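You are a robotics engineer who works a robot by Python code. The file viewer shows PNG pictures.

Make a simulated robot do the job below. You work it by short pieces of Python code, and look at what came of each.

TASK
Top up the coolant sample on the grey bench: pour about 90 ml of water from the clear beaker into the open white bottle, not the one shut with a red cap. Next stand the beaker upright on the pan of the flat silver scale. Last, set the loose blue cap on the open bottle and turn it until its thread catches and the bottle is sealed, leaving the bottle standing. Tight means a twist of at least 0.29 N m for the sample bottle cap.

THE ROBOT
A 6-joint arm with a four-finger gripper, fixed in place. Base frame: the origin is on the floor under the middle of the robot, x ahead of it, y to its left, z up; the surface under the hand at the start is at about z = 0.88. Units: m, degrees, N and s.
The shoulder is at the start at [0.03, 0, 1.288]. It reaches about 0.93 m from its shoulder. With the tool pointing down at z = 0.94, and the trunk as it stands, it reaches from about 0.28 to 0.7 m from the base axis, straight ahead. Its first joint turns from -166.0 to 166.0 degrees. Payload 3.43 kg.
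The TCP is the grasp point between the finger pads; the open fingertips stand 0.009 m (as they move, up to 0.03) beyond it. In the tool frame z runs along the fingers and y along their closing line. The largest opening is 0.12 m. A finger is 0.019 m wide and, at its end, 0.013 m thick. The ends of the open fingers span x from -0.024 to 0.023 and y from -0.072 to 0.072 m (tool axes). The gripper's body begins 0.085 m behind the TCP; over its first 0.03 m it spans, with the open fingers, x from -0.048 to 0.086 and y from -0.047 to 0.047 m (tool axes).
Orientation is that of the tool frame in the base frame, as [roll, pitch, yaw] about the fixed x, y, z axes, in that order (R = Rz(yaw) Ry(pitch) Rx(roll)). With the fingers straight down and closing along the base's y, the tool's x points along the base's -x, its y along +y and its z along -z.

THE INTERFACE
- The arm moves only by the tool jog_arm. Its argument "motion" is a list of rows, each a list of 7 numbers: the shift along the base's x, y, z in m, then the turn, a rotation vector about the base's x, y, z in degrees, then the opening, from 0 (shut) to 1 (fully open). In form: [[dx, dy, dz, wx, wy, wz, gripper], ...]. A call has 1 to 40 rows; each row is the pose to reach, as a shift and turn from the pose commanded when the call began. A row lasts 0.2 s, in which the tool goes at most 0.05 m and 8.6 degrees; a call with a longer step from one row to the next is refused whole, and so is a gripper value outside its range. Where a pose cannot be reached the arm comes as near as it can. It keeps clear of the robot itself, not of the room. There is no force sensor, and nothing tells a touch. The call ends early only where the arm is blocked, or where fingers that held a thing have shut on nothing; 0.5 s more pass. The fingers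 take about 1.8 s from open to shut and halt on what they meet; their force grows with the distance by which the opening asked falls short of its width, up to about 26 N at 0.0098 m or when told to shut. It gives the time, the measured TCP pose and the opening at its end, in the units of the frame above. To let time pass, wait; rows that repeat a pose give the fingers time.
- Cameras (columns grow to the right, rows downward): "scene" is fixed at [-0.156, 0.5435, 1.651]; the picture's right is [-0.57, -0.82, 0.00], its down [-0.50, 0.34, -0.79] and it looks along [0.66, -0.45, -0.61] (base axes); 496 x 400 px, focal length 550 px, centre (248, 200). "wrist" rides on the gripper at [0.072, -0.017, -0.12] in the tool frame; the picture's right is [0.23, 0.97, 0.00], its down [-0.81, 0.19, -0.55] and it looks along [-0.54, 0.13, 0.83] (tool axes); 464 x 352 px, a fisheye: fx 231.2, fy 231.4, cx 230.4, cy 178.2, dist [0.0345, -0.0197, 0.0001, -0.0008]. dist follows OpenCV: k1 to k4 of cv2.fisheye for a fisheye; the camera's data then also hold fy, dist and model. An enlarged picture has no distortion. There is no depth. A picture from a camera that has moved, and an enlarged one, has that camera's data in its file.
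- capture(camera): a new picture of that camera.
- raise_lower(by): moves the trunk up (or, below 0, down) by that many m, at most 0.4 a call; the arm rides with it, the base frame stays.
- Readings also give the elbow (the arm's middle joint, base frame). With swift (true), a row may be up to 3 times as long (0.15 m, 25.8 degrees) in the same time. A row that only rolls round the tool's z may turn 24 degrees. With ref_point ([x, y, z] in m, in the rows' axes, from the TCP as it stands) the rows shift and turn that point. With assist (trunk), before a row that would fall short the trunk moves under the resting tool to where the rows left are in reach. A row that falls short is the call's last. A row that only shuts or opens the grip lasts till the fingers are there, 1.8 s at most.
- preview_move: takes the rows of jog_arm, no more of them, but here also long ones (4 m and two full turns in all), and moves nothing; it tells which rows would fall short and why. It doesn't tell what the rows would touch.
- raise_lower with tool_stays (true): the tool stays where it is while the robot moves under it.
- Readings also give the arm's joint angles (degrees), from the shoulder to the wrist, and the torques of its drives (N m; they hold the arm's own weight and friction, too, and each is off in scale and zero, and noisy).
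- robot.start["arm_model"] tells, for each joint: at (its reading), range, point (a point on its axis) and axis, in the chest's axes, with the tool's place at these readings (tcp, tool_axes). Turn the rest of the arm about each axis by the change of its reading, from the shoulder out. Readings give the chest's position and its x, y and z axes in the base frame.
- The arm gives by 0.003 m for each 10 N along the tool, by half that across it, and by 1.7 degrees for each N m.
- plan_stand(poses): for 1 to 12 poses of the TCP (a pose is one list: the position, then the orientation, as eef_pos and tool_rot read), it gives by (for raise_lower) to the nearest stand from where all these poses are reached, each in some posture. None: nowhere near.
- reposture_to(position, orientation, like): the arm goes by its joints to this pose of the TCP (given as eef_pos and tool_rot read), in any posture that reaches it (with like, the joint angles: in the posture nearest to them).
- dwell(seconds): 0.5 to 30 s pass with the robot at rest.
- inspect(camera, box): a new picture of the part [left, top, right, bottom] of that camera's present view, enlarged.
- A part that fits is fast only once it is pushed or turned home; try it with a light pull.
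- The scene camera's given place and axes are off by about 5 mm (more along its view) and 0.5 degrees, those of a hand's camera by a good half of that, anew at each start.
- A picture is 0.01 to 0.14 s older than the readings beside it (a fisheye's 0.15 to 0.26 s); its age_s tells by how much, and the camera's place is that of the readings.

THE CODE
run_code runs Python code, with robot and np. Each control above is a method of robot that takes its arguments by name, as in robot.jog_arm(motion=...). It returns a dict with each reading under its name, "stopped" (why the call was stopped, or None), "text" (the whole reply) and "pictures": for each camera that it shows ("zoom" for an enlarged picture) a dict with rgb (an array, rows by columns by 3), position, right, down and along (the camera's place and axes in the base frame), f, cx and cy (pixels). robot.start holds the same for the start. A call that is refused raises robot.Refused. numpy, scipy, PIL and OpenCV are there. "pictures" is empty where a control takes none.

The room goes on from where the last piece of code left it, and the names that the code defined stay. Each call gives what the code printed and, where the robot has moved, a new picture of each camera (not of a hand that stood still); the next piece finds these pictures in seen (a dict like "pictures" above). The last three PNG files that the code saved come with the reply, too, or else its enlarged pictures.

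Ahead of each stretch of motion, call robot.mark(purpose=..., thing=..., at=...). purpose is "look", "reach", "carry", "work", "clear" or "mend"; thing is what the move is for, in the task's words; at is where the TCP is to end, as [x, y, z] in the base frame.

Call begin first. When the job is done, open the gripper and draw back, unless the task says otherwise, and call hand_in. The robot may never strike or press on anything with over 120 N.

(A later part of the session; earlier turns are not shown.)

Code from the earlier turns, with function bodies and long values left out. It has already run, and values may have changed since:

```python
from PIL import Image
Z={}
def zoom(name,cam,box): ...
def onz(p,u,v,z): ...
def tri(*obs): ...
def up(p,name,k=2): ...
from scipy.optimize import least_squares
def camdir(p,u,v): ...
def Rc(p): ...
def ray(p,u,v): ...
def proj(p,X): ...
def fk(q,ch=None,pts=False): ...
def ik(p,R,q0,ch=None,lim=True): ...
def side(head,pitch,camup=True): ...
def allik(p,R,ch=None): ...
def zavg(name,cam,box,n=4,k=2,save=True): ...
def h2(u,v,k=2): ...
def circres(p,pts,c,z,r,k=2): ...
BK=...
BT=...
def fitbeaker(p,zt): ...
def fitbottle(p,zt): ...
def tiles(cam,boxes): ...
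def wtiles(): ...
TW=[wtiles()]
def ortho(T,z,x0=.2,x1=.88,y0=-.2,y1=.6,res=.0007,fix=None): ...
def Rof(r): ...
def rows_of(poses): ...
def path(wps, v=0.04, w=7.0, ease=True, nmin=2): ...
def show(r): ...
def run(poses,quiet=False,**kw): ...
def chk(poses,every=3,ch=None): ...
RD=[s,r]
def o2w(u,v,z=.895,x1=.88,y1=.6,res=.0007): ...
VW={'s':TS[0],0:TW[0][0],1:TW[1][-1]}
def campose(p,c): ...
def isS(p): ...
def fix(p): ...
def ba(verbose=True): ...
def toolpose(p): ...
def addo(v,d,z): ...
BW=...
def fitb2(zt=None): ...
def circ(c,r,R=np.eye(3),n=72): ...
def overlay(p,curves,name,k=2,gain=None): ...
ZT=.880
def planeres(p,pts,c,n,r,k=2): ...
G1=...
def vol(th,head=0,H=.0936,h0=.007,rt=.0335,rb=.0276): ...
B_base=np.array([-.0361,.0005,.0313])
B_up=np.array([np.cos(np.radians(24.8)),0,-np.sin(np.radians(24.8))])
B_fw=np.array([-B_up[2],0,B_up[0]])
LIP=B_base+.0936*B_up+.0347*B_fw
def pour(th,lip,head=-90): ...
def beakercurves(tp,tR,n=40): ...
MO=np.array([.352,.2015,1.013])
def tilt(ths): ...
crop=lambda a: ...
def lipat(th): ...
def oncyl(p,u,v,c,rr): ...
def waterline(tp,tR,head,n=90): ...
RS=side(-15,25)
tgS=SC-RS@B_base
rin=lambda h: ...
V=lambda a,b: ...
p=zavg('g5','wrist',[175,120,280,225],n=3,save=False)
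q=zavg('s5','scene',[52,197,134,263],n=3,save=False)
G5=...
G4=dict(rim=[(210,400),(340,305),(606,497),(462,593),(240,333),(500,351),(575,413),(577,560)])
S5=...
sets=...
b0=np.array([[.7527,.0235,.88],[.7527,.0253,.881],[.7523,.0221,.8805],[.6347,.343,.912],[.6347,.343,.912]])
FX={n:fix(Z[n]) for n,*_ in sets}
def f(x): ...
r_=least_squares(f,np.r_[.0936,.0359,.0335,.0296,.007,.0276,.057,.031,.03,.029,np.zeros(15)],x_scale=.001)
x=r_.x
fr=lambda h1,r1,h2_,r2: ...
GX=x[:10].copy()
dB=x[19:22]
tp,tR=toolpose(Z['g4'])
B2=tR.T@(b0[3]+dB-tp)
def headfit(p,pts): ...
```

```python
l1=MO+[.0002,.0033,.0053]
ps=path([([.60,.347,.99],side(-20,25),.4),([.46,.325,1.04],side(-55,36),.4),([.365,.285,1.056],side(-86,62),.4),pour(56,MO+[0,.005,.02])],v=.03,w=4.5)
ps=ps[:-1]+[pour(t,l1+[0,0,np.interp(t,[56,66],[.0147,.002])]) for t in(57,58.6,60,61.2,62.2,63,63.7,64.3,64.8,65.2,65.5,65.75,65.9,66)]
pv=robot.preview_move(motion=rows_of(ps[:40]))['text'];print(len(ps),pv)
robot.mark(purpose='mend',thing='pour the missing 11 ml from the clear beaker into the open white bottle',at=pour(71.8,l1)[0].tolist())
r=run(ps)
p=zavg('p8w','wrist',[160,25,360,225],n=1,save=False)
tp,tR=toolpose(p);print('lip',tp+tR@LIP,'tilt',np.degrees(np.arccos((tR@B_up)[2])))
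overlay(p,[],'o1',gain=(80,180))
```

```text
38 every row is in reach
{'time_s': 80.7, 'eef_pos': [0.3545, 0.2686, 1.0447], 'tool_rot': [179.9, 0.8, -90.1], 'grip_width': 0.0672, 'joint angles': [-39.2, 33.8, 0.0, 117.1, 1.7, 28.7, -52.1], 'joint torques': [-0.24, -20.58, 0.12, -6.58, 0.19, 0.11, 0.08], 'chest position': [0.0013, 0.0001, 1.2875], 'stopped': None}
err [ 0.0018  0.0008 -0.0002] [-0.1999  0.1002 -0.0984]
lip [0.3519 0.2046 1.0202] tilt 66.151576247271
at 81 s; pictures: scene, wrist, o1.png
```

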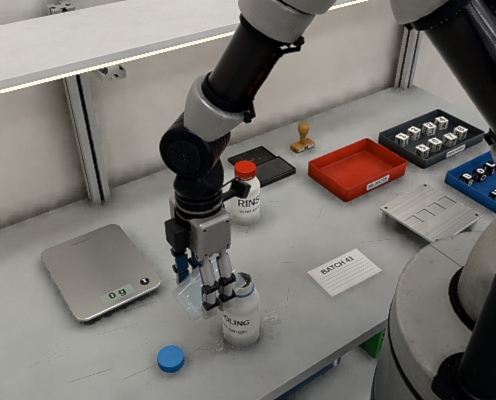

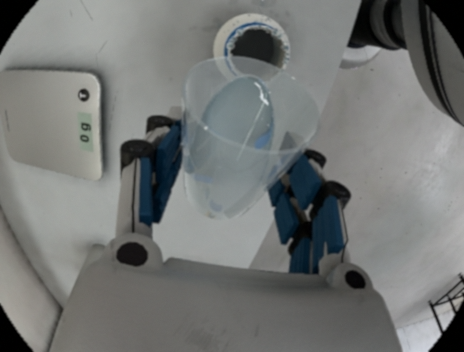

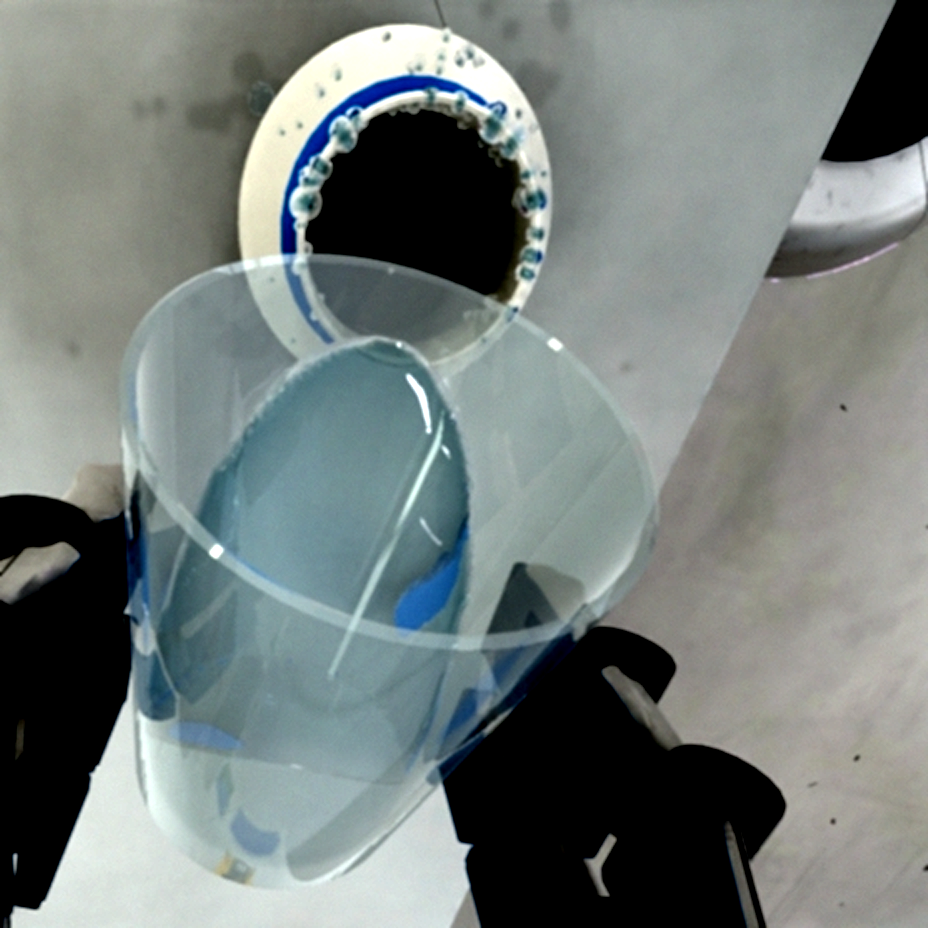

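```python
robot.mark(purpose='work',thing='pour water from the clear beaker into the open white bottle',at=pour(71.8,l1)[0].tolist())
ths=[66.15,66.4,66.7,67,67.3,67.6,67.85,68.1,68.3,68.5]+list(np.linspace(68.63,71.8,30))
r=run([pour(t,l1+[-.0003,0,np.interp(t,[66,69,72],[.002,0,-.001])]) for t in ths])
robot.dwell(seconds=1.5)
p=zavg('p9w','wrist',[160,25,360,225],n=1,save=False)
tp,tR=toolpose(p);print('lip',tp+tR@LIP,'tilt',np.degrees(np.arccos((tR@B_up)[2])))
overlay(p,[],'o1',gain=(80,180))
q=zavg('p9s','scene',[185,275,305,372],n=1,save=False);overlay(q,[],'o3',gain=(50,170))
```

```text
{'time_s': 89.3, 'eef_pos': [0.3522, 0.2653, 1.0495], 'tool_rot': [-179.7, 6.9, -90.0], 'grip_width': 0.0672, 'joint angles': [-36.4, 31.6, 0.0, 121.4, 13.6, 23.3, -65.9], 'joint torques': [-0.32, -19.78, 0.01, -6.15, 0.25, -0.06, 0.07], 'chest position': [0.0011, -0.0, 1.2875], 'stopped': None}
err [-0.0002  0.0003  0.0013] [ 0.1    -0.2979 -0.0358]
lip [0.3494 0.206  1.0179] tilt 71.97564430128105
at 91 s; pictures: scene, wrist, o1.png, o3.png
```

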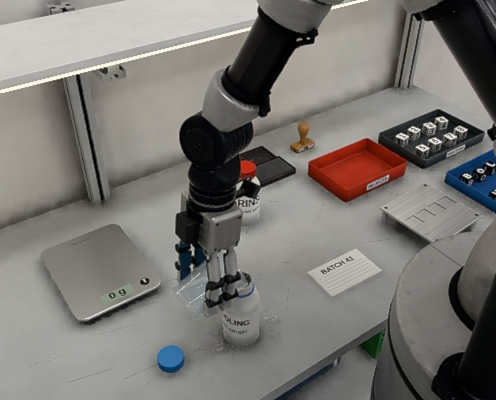

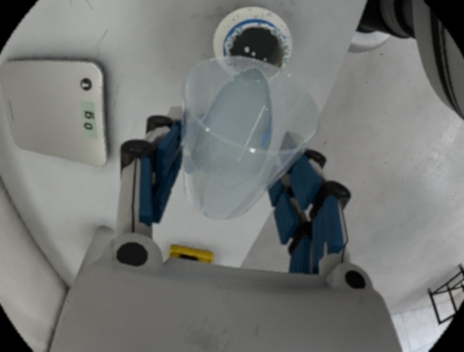

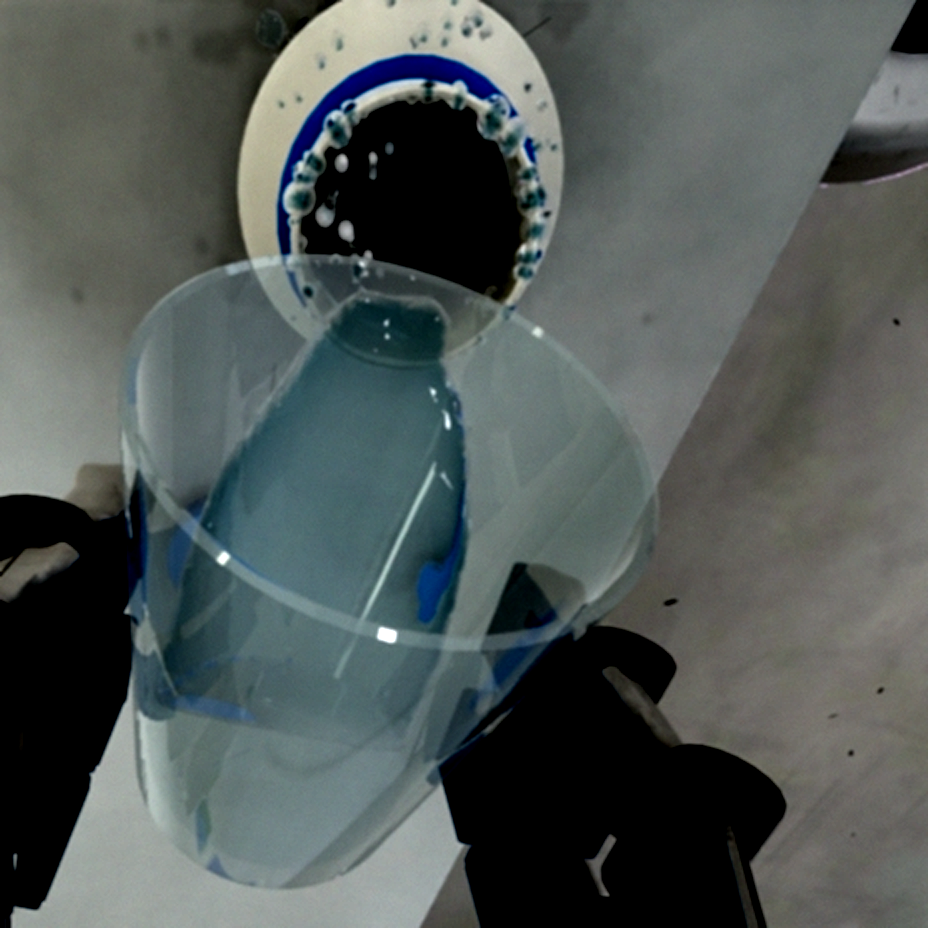

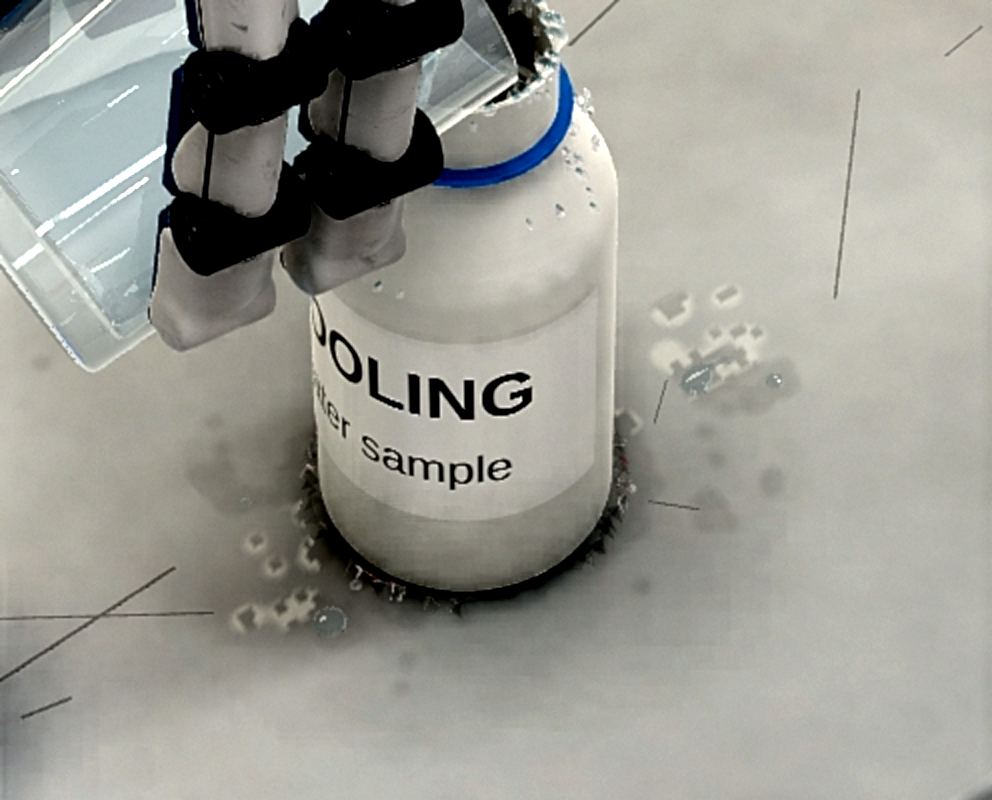

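```python
tgS[2]=.9437
ps=path([pour(58,MO+[0,.006,.02]),([.365,.285,1.056],side(-86,62),.4),([.46,.325,1.04],side(-55,36),.4),([.605,.347,.985],side(-19,25),.4),(tgS+[0,0,.009],RS,.4)],v=.03,w=4.5)
robot.mark(purpose='carry',thing='clear beaker onto the pan of the flat silver scale',at=tgS.tolist())
r=run(ps)
import time;time.sleep(2)
p=zavg('g6','wrist',[175,120,280,225],n=2,save=False);overlay(p,[],'o1',gain=(90,190))
```

```text
{'time_s': 97.8, 'eef_pos': [0.6229, 0.3479, 0.9516], 'tool_rot': [179.9, -65.0, -15.1], 'grip_width': 0.0672, 'joint angles': [-47.2, 79.3, 0.0, 69.5, -99.9, 54.7, -34.2], 'joint torques': [-0.76, -29.65, 0.1, -7.44, -1.03, 1.83, 0.16], 'chest position': [0.0012, 0.0001, 1.2875], 'stopped': None}
err [-0.0026  0.     -0.0011] [-0.0408  0.011  -0.1906]
at 98 s; pictures: scene, wrist, o1.png
```

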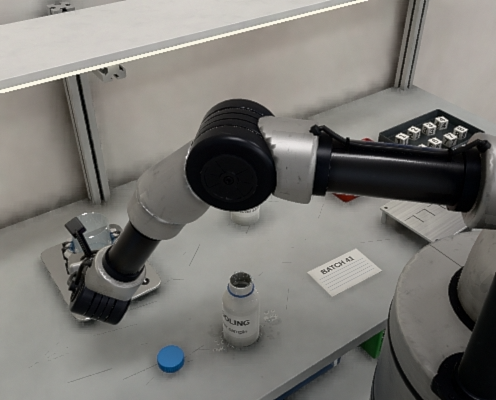

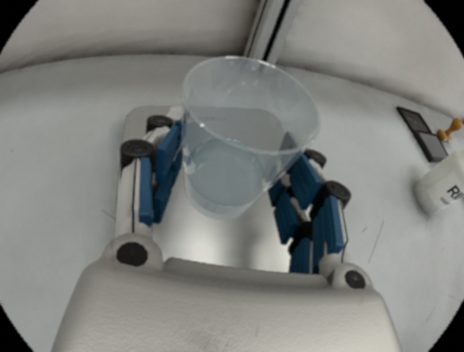

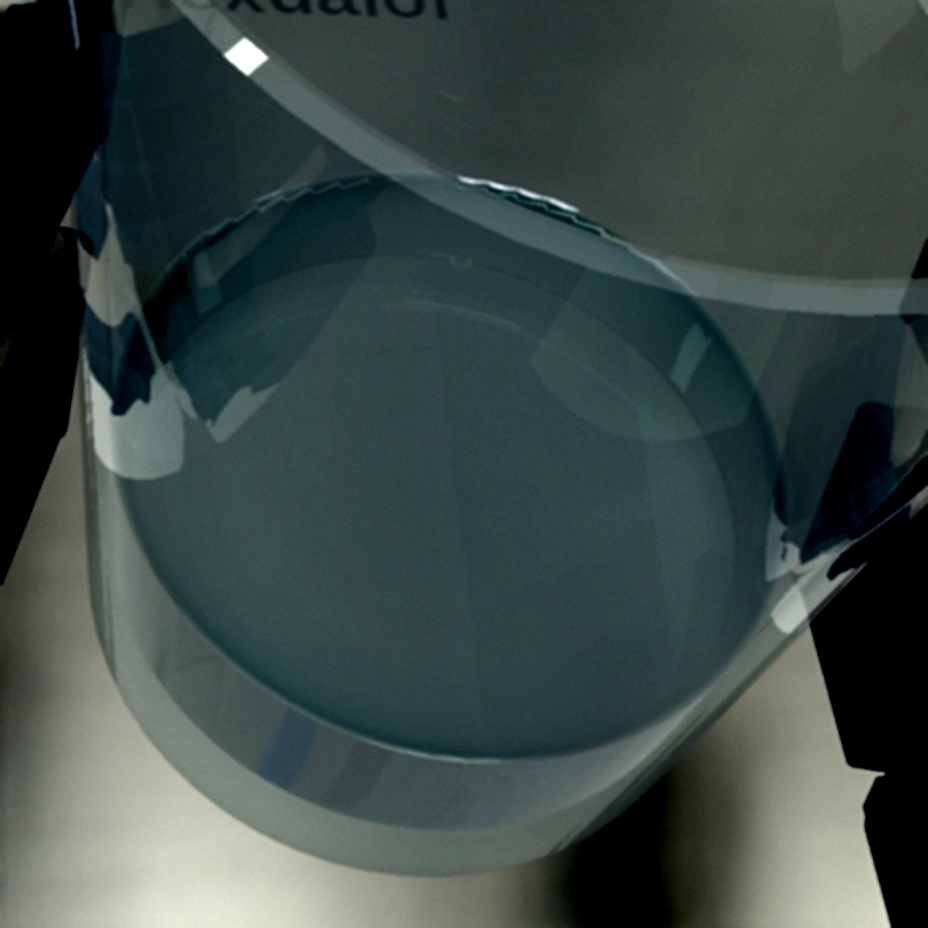

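```python
tp,tR=toolpose(Z['g6']);b=tp+tR@B2;pg=fix(Z['g6'])
pts=[(400,173),(250,207),(160,283),(600,224),(700,297),(770,420),(700,690),(600,746),(490,761),(400,750),(280,699),(180,610),(125,510)]
r_=least_squares(lambda x:circres(pg,pts,b[:2],b[2]+x[0],x[1]),[.025,.029],x_scale=.001);print(r_.x,r_.fun*1000)
poured=fr(GX[6],GX[7],*r_.x);print('poured',poured)
if 86<poured<100:
    r=run(path([(tgS,RS,.4)],v=.004))
    robot.mark(purpose='clear',thing='clear beaker',at=[.54,.37,.99])
    r=run([(tgS,RS,.78)])
q=fix(Z['cap'])
def f(x): return np.r_[circres(q,[(146,183),(243,102),(324,167),(226,249),(175,126),(300,124),(300,217),(168,229)],x[:2],.878+x[2],x[3],1),circres(q,[(232,287),(185,275),(290,268),(320,233),(157,243)],x[:2],.878,x[3],1)]
r_=least_squares(f,[.37,.33,.017,.022],x_scale=.001);print('cap',r_.x,r_.fun*1000)
```

```text
[0.0247 0.029 ] [ 0.1857  0.4613  0.2934 -0.1888 -0.0209 -0.6186 -0.1853  0.0347  0.0077  0.047  -0.0276 -0.0545  0.0659]
poured 93.04901530348054
{'time_s': 99.2, 'eef_pos': [0.625, 0.3484, 0.9448], 'tool_rot': [179.9, -65.0, -15.2], 'grip_width': 0.0672, 'joint angles': [-47.2, 80.6, 0.0, 68.1, -99.9, 54.7, -34.4], 'joint torques': [-0.79, -27.14, 0.16, -7.04, -0.7, 1.39, 0.09], 'chest position': [0.0011, 0.0001, 1.2875], 'stopped': None}
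err [-0.0005  0.0005  0.0011] [-0.0408  0.011  -0.2906]
{'time_s': 99.9, 'eef_pos': [0.6265, 0.3466, 0.9433], 'tool_rot': [179.9, -65.0, -15.2], 'grip_width': 0.0931, 'joint angles': [-47.1, 80.7, 0.0, 68.0, -100.0, 54.7, -34.3], 'joint torques': [-0.76, -28.75, 0.11, -7.49, -0.94, 1.81, 0.13], 'chest position': [0.0012, 0.0002, 1.2875], 'stopped': None}
err [ 0.001  -0.0013 -0.0004] [-0.0408  0.011  -0.2906]
cap [0.3695 0.3296 0.0154 0.0217] [-0.001   0.138   0.4527  0.139   0.25   -0.5487 -0.1062 -0.1114  0.1217 -0.0747  0.0029 -0.0808 -0.1816]
at 100 s; pictures: scene, wrist
```

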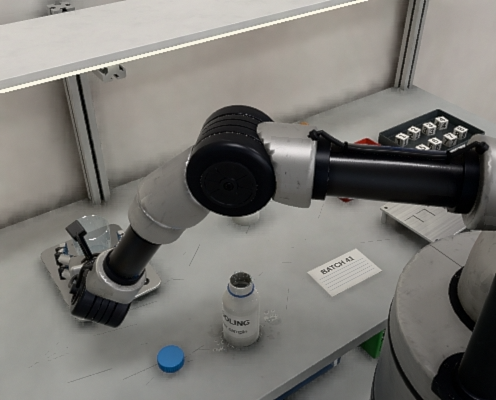

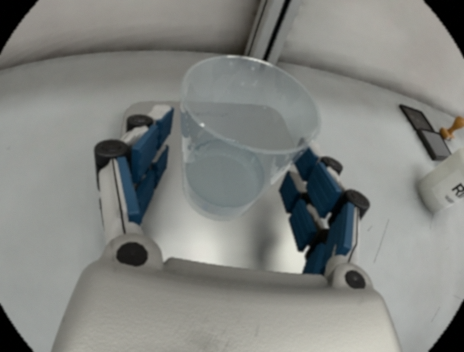

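```python
CP=np.array([.3695,.3296]);RC=side(17,90)
ps=path([([.56,.3655,.965],side(-15,27),.78),([.43,.345,.99],side(3,66),.62),([*CP,.95],RC,.58)],v=.035,w=6.5)
chk(ps,3);pv=robot.preview_move(motion=rows_of(ps))['text'];print(pv)
if 'every row' in pv:
    robot.mark(purpose='reach',thing='loose blue cap',at=[*CP.tolist(),.911])
    r=run(ps);TW.append(wtiles());RD.append(r);VW[4]=TW[4][0]
    Image.fromarray(ortho(TW[4],ZT,fix=fix)).save('ow4.png')
    zavg('c1','wrist',[130,90,330,290],n=1);zavg('c1s','scene',[120,290,240,387],n=1)
```

```text
0 [0.616 0.351 0.947] [ -48.   79.    0.   71. -100.   55.  -33.] 0.0 elbow [0.27 0.26 1.32] wrist [0.4  0.41 1.05] z [ 0.87 -0.23 -0.43]
3 [0.537 0.365 0.971] [-54.  68.   0.  88. -96.  51. -30.] 0.0 elbow [0.23 0.28 1.39] wrist [0.33 0.41 1.1 ] z [ 0.82 -0.19 -0.54]
6 [0.476 0.356 0.985] [-52.  55.   0. 103. -91.  33. -39.] 0.0 elbow [0.22 0.25 1.46] wrist [0.32 0.37 1.18] z [ 0.64 -0.07 -0.77]
9 [0.425 0.344 0.99 ] [-48.  47.   0. 109. -63.  17. -76.] 0.0 elbow [0.22 0.21 1.5 ] wrist [0.33 0.34 1.22] z [ 0.38  0.02 -0.93]
12 [0.382 0.333 0.964] [ -45.   49.    0.  106.   -9.   21. -140.] 0.0 elbow [0.24 0.21 1.49] wrist [0.36 0.33 1.21] z [ 0.1   0.01 -1.  ]
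14 [0.37 0.33 0.95] [ -44.   52.    0.  103.   -0.   25. -153.] 0.0 elbow [0.25 0.21 1.48] wrist [0.37 0.33 1.2 ] z [ 0.  0. -1.]
every row is in reach
{'time_s': 103.4, 'eef_pos': [0.3693, 0.33, 0.9511], 'tool_rot': [179.9, 0.0, 17.2], 'grip_width': 0.0694, 'joint angles': [-44.2, 51.6, 0.0, 103.1, 0.0, 25.2, -152.9], 'joint torques': [-1.09, -23.38, 0.16, -6.0, 0.01, 0.11, 0.12], 'chest position': [0.0013, 0.0001, 1.2875], 'stopped': None}
err [-0.0002  0.0004  0.0011] [-0.0956 -0.0294  0.2   ]
at 103 s; pictures: scene, wrist, ow4.png, c1.png, c1s.png
```

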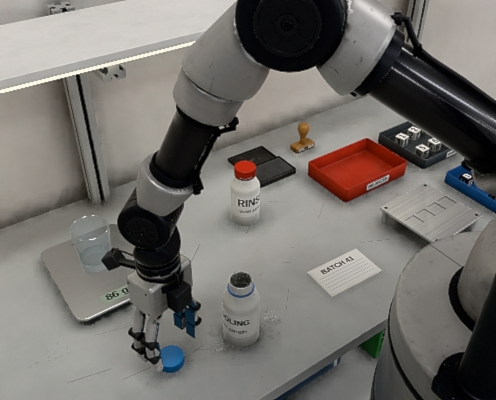

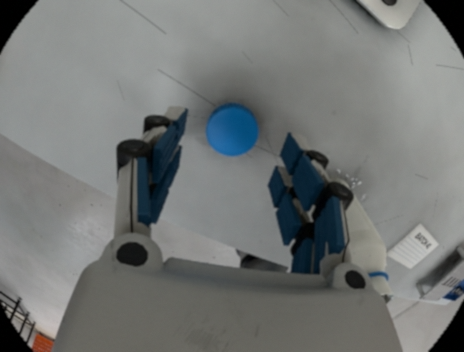

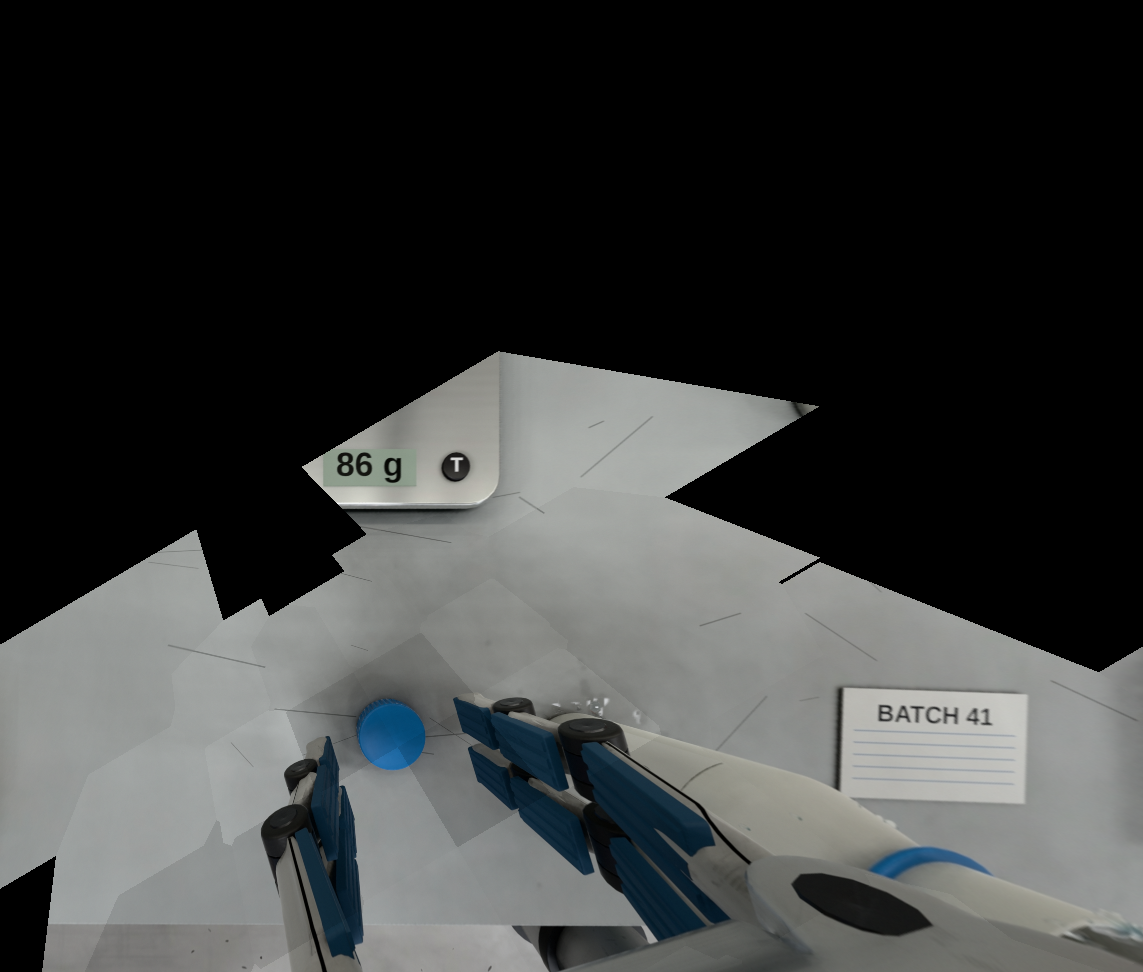

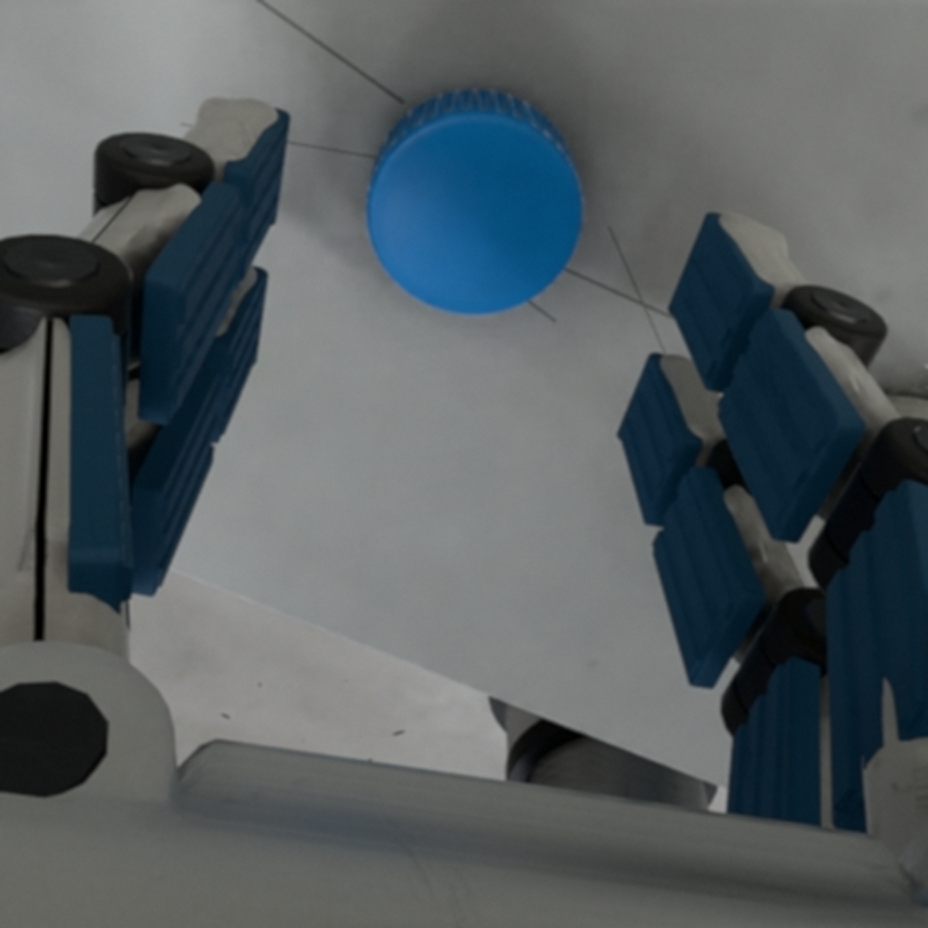

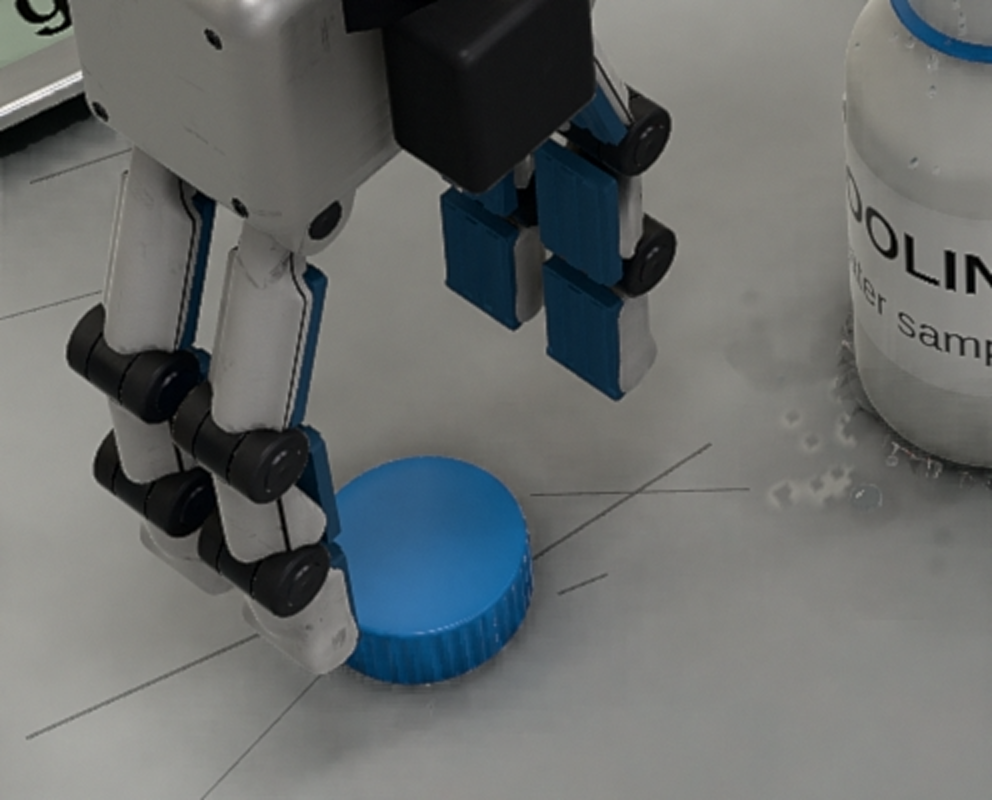

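```python
addo(4,dict(a1=(652.5,416.5),a2=(580.5,477),b1=(519,497),b2=(544.5,513),d1=(451,542.5),e2=(371,580.5),f1=(168,645.5),f2=(265.5,667),h1=(741.5,613.5),i1=(767,696),j1=(805.5,613),j2=(877,660),m1=(275,709),T=(456,466),D1=(416,450.5),D2=(323,485.5),cap=(392,737)),ZT)
PTS,zt_=ba()
q=fix(Z['c1']);tp,tR=toolpose(Z['c1']);print(tp)
for uv,y in[((712,213),1),((668,308),1),((652,353),1),((617,435),1),((289,113),-1),((276,222),-1),((267,270),-1),((257,357),-1)]:
    o,d=ray(q,*h2(*uv));o=tR.T@(o-tp);d=tR.T@d;print(uv,o+d*(.0275-o[2])/d[2])
qs=fix(Z['c1s'])
for a,b in[((617,435),(620,401)),((652,353),(547,351)),((668,308),(515,330)),((712,213),(446,283))]:
    X,e=tri((q,*h2(*a)),(qs,*h2(*b)));print(tR.T@(X-tp),e)
qc=fix(Z['cap'])
def f(x): return np.r_[circres(qc,[(146,183),(243,102),(324,167),(226,249),(175,126),(300,124),(300,217),(168,229)],x[:2],x[2],x[3],1),circres(qc,[(232,287),(185,275),(290,268),(320,233),(157,243)],x[:2],x[4],x[3],1),
  circres(q,[(366,210),(472,315),(583,210),(475,110),(398,284),(550,282),(400,140),(550,140)],x[:2],x[2],x[3]),circres(q,[(478,89),(430,99),(530,102)],x[:2],x[4],x[3])]
r_=least_squares(f,[.37,.33,.895,.022,.878],x_scale=.001);print('cap',r_.x,r_.fun*1000)
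print(tR.T@(r_.x[:3]-tp))
```

```text
cost 35.397196697006585 447 scene [ 0.0009  0.0071 -0.0077] [-0.0711  0.5619  0.3081] wrist [0.0009 0.0013 0.0012] [ 0.1227  0.0872 -0.0678] zt 0.877106071360382 0.0013241696935352848
[[-0.0004 -0.0002  0.     -0.0002 -0.0001  0.0004]
 [ 0.0004  0.0004 -0.     -0.0012  0.0013 -0.0009]
 [ 0.0003 -0.0004  0.0002  0.0005 -0.0003 -0.0004]
 [-0.0002  0.0002  0.0003  0.0001  0.0002 -0.0006]
 [-0.0001  0.0001 -0.0006  0.0007 -0.0009  0.0019]]
T [0.5437 0.2881 0.8971] [0.0008 0.0007 0.0016]
D1 [0.5554 0.313  0.8957] [0.0008 0.0007 0.0016]
D2 [0.5324 0.3729 0.8957] [0.0007 0.0006 0.0016]
Hr [0.7208 0.3219 0.8952] [0.0019 0.001  0.0024]
mouth [0.3512 0.1995 1.0097] [0.0005 0.0007 0.0013]
red [0.6097 0.011  1.0137] [0.0013 0.0017 0.0017]
cap [0.3691 0.3287 0.8924] [0.0005 0.0006 0.0015]
water [0.7567 0.0195 0.9352] [0.0017 0.0021 0.0021]
[0.3683 0.3303 0.9508]
(712, 213) [0.0229 0.0373 0.0275]
(668, 308) [0.0044 0.0363 0.0275]
(652, 353) [-0.005   0.0367  0.0275]
(617, 435) [-0.024   0.0363  0.0275]
(289, 113) [ 0.023  -0.0334  0.0275]
(276, 222) [ 0.0044 -0.0332  0.0275]
(267, 270) [-0.0048 -0.0336  0.0275]
(257, 357) [-0.0226 -0.0333  0.0275]
[-0.0247  0.0368  0.0286] [0.0, 0.0]
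[-0.0052  0.0367  0.0279] [0.0001, 0.0001]
[0.0039 0.0368 0.0286] [0.0, 0.0]
[0.0228 0.037  0.028 ] [0.0004, 0.0004]
cap [0.3693 0.3285 0.892  0.0218 0.8765] [ 0.1346 -0.036   0.2312  0.2366  0.2273 -0.7946 -0.2154  0.0714  0.1811  0.0592 -0.0715 -0.2459 -0.0422 -0.0431  0.4432  0.4496 -0.0541 -0.0622 -0.0645
 -0.3844 -0.0153 -0.1864 -0.3057  0.4871]
[0.0004 0.002  0.0588]
at 103 s; pictures: none, as the robot has not moved
```

```python
tgC=np.r_[CP,.9082]+RC@[.0006,.0003,0]
robot.mark(purpose='reach',thing='loose blue cap',at=tgC.tolist())
r=run(path([(tgC,RC,.52)],v=.015))
r=run([(tgC,RC,0.)])
zavg('c2','wrist',[160,110,320,270],n=1);zavg('c2s','scene',[130,320,215,388],n=1)
```

```text
{'time_s': 105.1, 'eef_pos': [0.369, 0.3283, 0.909], 'tool_rot': [179.9, 0.1, 17.2], 'grip_width': 0.0615, 'joint angles': [-44.1, 57.4, 0.0, 100.7, 0.0, 21.9, -153.1], 'joint torques': [-1.09, -24.07, 0.1, -4.88, 0.11, -0.03, 0.15], 'chest position': [0.0011, 0.0002, 1.2875], 'stopped': None}
err [-0.0012 -0.0012  0.0008] [-0.125   0.0662  0.2001]
{'time_s': 106.4, 'eef_pos': [0.3689, 0.3285, 0.9094], 'tool_rot': [179.9, 0.1, 17.3], 'grip_width': 0.0421, 'joint angles': [-44.1, 57.4, 0.0, 100.8, 0.1, 21.9, -153.1], 'joint torques': [-0.7, -24.1, 0.04, -5.39, 0.07, 0.04, 0.13], 'chest position': [0.0012, 0.0002, 1.2875], 'stopped': None}
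err [-0.0013 -0.001   0.0012] [-0.125   0.0661  0.3001]
at 106 s; pictures: scene, wrist, c2.png, c2s.png
```

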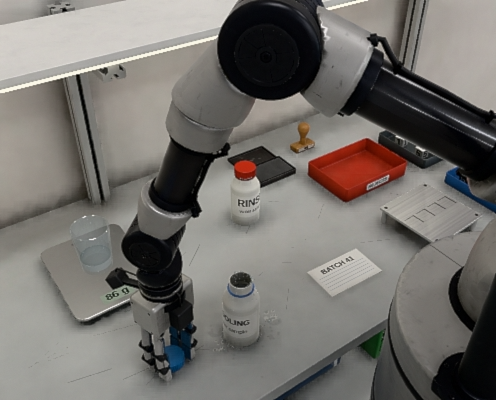

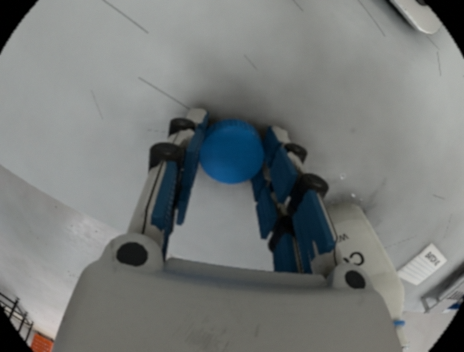

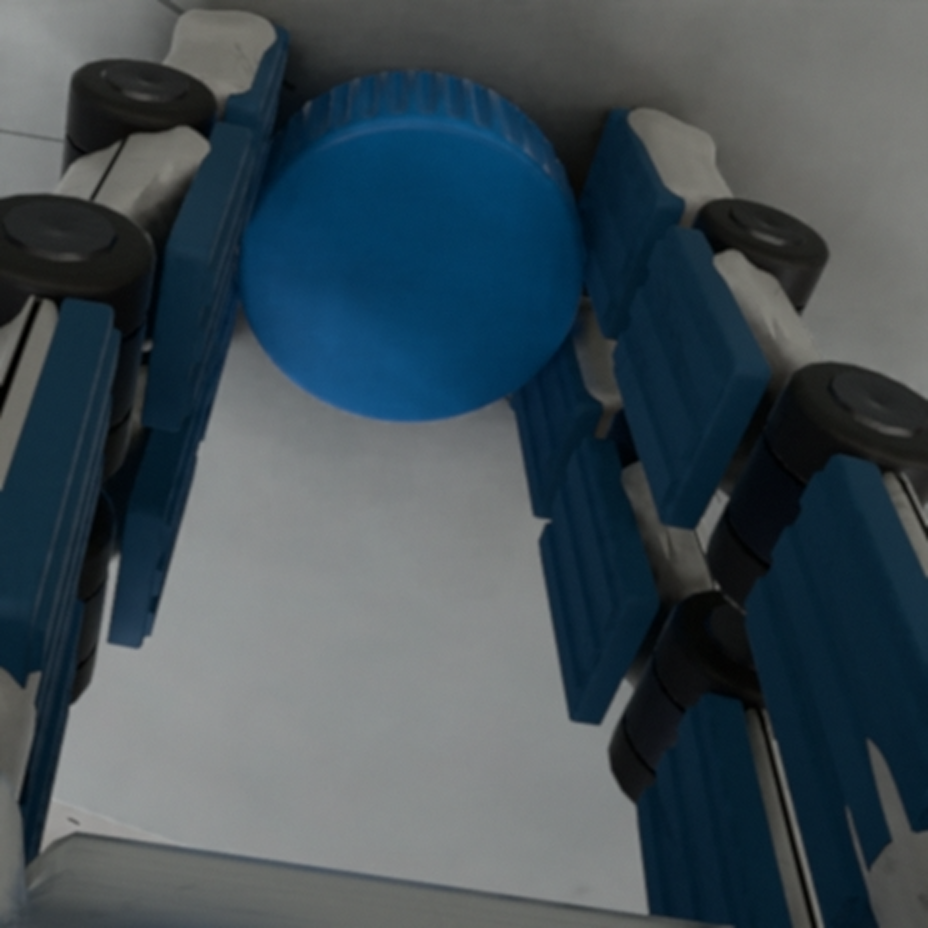

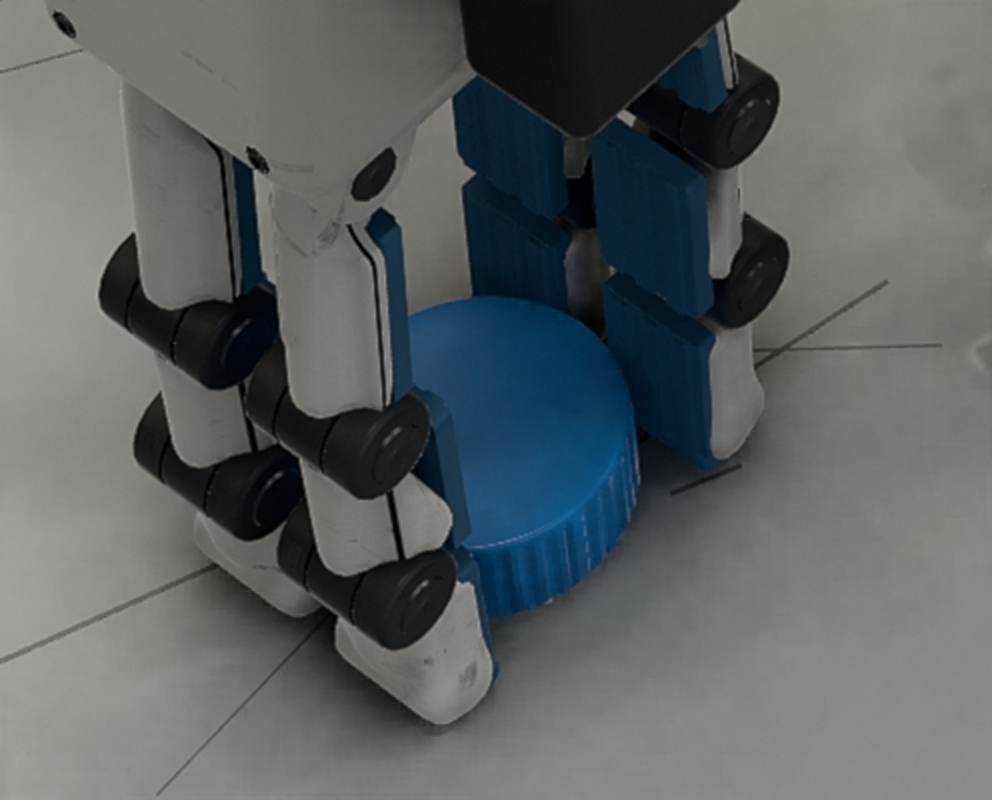

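```python
q=fix(Z['c2']);tp,tR=toolpose(Z['c2'])
CT=[(240,265),(410,422),(585,265),(410,117),(300,382),(515,390),(290,162),(530,160)];CB=[(410,69),(340,86),(500,95)]
r_=least_squares(lambda x:np.r_[circres(q,CT,x[:2],x[2],.0216),circres(q,CB,x[:2],x[3],.0218)],[.37,.33,.892,.877],x_scale=.001);print(r_.x,tR.T@(r_.x[:3]-tp),r_.fun*1000)
MC=np.array([.3514,.2])
ps=path([([.368,.318,1.01],RC,0),([.361,.265,1.06],RC,0),([*MC,1.056],RC,0)],v=.03)
chk(ps,3);pv=robot.preview_move(motion=rows_of(ps))['text'];print(pv)
if 'every row' in pv:
    robot.mark(purpose='carry',thing='blue cap onto the open bottle',at=[*MC.tolist(),1.032])
    r=run(ps);zavg('c3','wrist',[160,70,320,230],n=1);zavg('c3s','scene',[195,240,285,312],n=1)
```

```text
[0.3697 0.326  0.8918 0.8759] [-0.0005  0.0018  0.0172] [ 0.109   0.1686  0.1597  0.0009 -0.2666 -0.049   0.0719 -0.175   0.1219 -0.0414 -0.1092]
0 [0.37  0.329 0.916] [ -44.   56.    0.  101.   -0.   22. -153.] 0.0 elbow [0.26 0.22 1.45] wrist [0.37 0.33 1.16] z [ 0.  0. -1.]
3 [0.369 0.322 0.99 ] [ -44.   46.    0.  106.   -0.   28. -153.] 0.0 elbow [0.23 0.19 1.51] wrist [0.37 0.32 1.24] z [ 0.  0. -1.]
6 [0.363 0.28  1.056] [ -40.   34.    0.  114.   -0.   32. -157.] 0.0 elbow [0.21 0.15 1.56] wrist [0.36 0.28 1.3 ] z [ 0.  0. -1.]
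9 [0.353 0.208 1.057] [ -33.   29.    0.  124.   -0.   27. -164.] 0.0 elbow [0.2  0.11 1.58] wrist [0.35 0.21 1.31] z [ 0.  0. -1.]
10 [0.351 0.2   1.056] [ -32.   28.    0.  126.   -0.   26. -165.] 0.0 elbow [0.2  0.11 1.58] wrist [0.35 0.2  1.3 ] z [ 0.  0. -1.]
every row is in reach
{'time_s': 109.1, 'eef_pos': [0.351, 0.201, 1.0536], 'tool_rot': [179.9, 0.1, 17.2], 'grip_width': 0.0421, 'joint angles': [-31.9, 28.8, 0.0, 125.2, 0.1, 26.1, -165.2], 'joint torques': [-1.04, -18.04, 0.15, -5.96, -0.01, 0.13, 0.15], 'chest position': [0.0013, 0.0003, 1.2875], 'stopped': None}
err [-0.0004  0.001  -0.0024] [-0.125   0.0662  0.2001]
at 109 s; pictures: scene, wrist, c3.png, c3s.png
```

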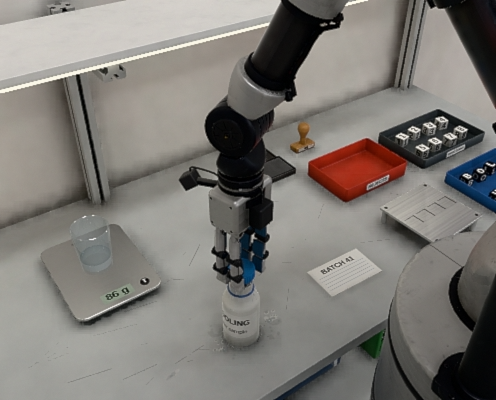

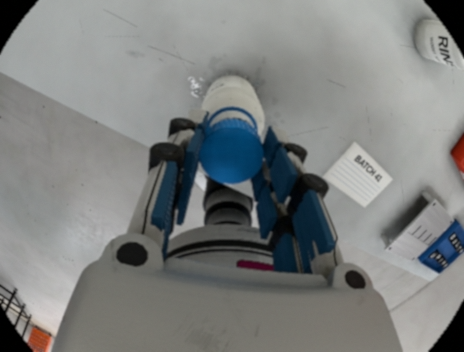

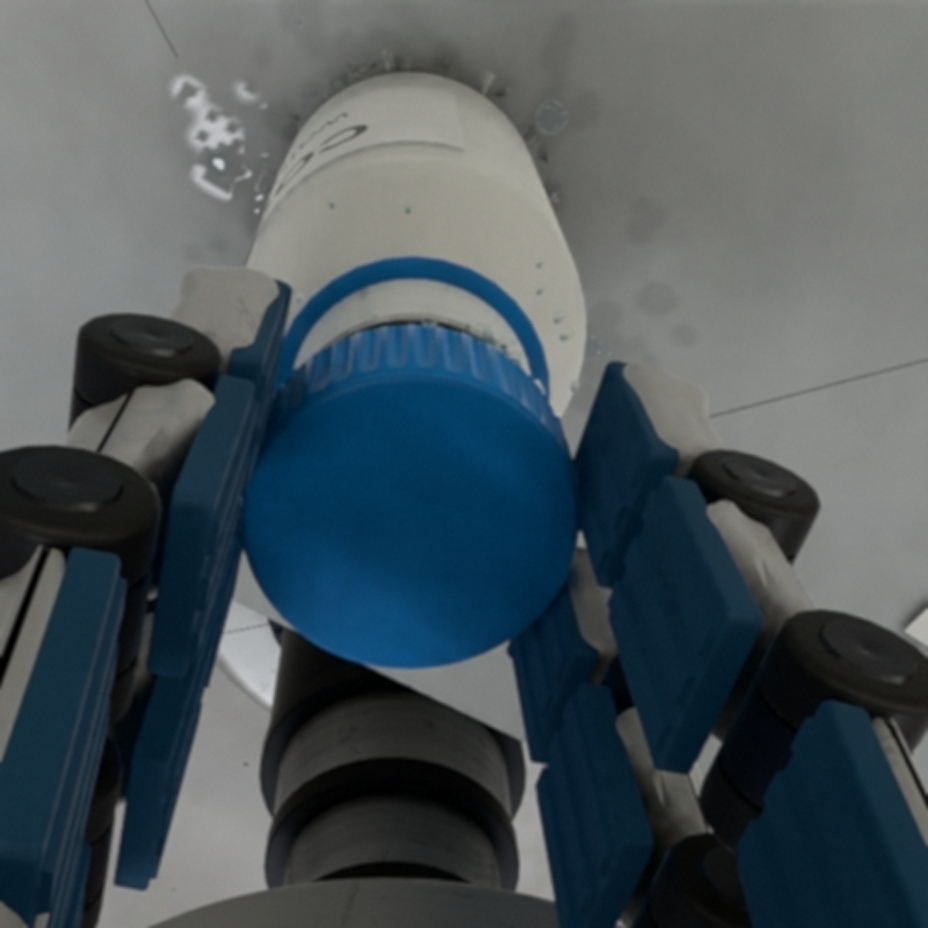

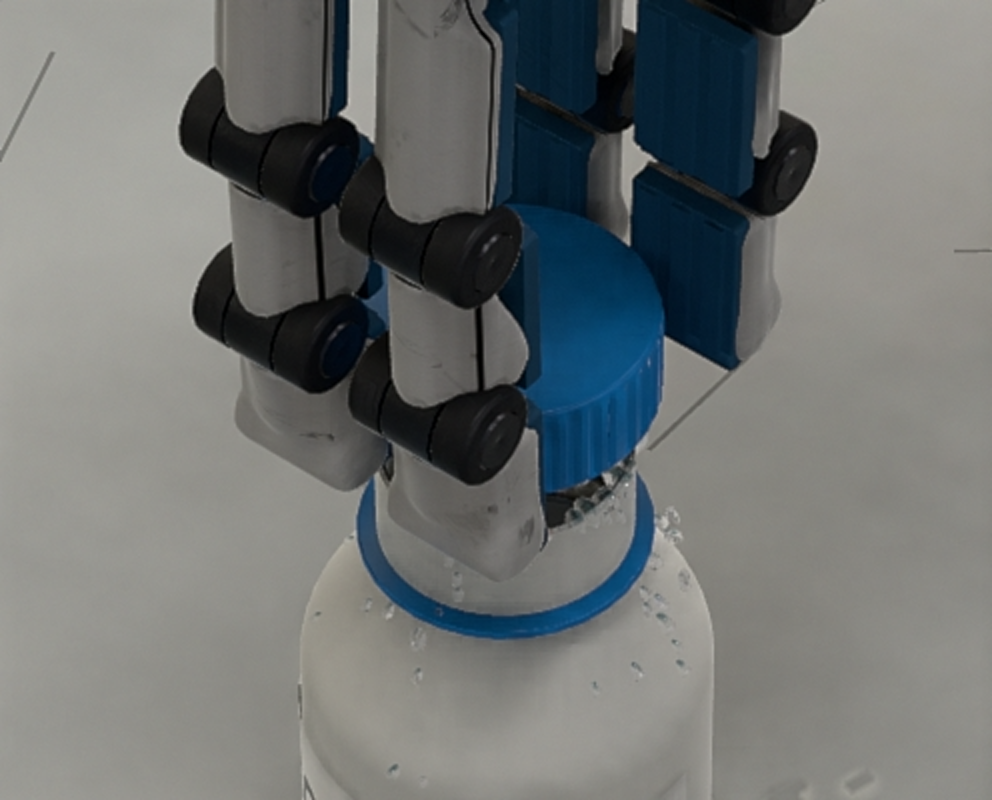

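```python
qw,qs=fix(Z['c3']),fix(Z['c3s']);qb=fix(Z['bottle6'])
def f(x):
    # cap xy,top z ; bottle xy, mouth z ; wrist shift
    c,zc,b,zb=x[:2],x[2],x[3:5],x[5];w=x[6:9];hc=x[9];hr=x[10]
    return np.r_[circres(qw,[(243,515),(412,668),(578,508),(410,369),(305,632),(515,635),(295,412),(528,412)],c+w[:2],zc+w[2],.0216),
     circres(qw,[(410,323),(340,340),(500,350)],c+w[:2],zc+w[2]-hc,.0218),
     circres(qw,[(413,256),(330,283),(500,286),(285,340),(544,352)],b+w[:2],zb+w[2]-hr-.001,.022),
     circres(qw,[(413,278),(340,301),(490,307),(300,350),(526,355)],b+w[:2],zb+w[2]-hr+.001,.0191),
     circres(qs,[(520,204),(600,227),(650,275),(663,315),(640,368),(560,408)],c,zc,.0216),circres(qs,[(560,491),(610,470),(650,428)],c,zc-hc,.0218),
     circres(qs,[(357,525),(654,528),(505,638),(410,609),(600,610)],b,zb-hr-.0005,.022),
     circres(qb,BT['rim'],b,zb,.0191),w*.2]
r_=least_squares(f,[.351,.2,1.036,.351,.2,1.01,0,0,0,.0157,.017],x_scale=.001);x=r_.x;print(x,(r_.fun*1000).round(1));print('cap - bottle',(x[:3]-x[3:6])*1000)
```

```text
[ 0.3511  0.1985  1.0368  0.3517  0.1987  1.0089  0.0006 -0.0001 -0.0002  0.0161  0.0163] [ 0.3  0.2 -0.1  0.3 -0.1 -0.   0.2  0.   0.2  0.1 -0.  -0.2 -0.3 -0.  -0.3  0.   0.  -0.  -0.2  0.   0.1  0.1 -0.2 -0.1  0.6  0.6 -0.5 -0.1  0.   0.1  0.1
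 -0.2  0.4 -0.2 -0.2  0.3 -0.1 -0.  -0.   0.1 -0.  -0. ]
cap - bottle [-0.5872 -0.202  27.9182]
at 109 s; pictures: none, as the robot has not moved
```

```python
MC=np.array([.3523,.2012])
r=run(path([([*MC,1.0385],RC,0)],v=.005))
zavg('c4','wrist',[160,70,320,230],n=1);zavg('c4s','scene',[195,240,285,312],n=1)
```

```text
{'time_s': 110.7, 'eef_pos': [0.3513, 0.2016, 1.0389], 'tool_rot': [179.9, 0.1, 17.2], 'grip_width': 0.0421, 'joint angles': [-32.0, 31.0, 0.0, 125.2, 0.1, 23.8, -165.2], 'joint torques': [-0.72, -18.04, 0.11, -5.76, 0.1, 0.12, 0.09], 'chest position': [0.0013, 0.0002, 1.2875], 'stopped': None}
err [-0.001   0.0004  0.0004] [-0.125   0.0662  0.2001]
at 111 s; pictures: scene, wrist, c4.png, c4s.png
```

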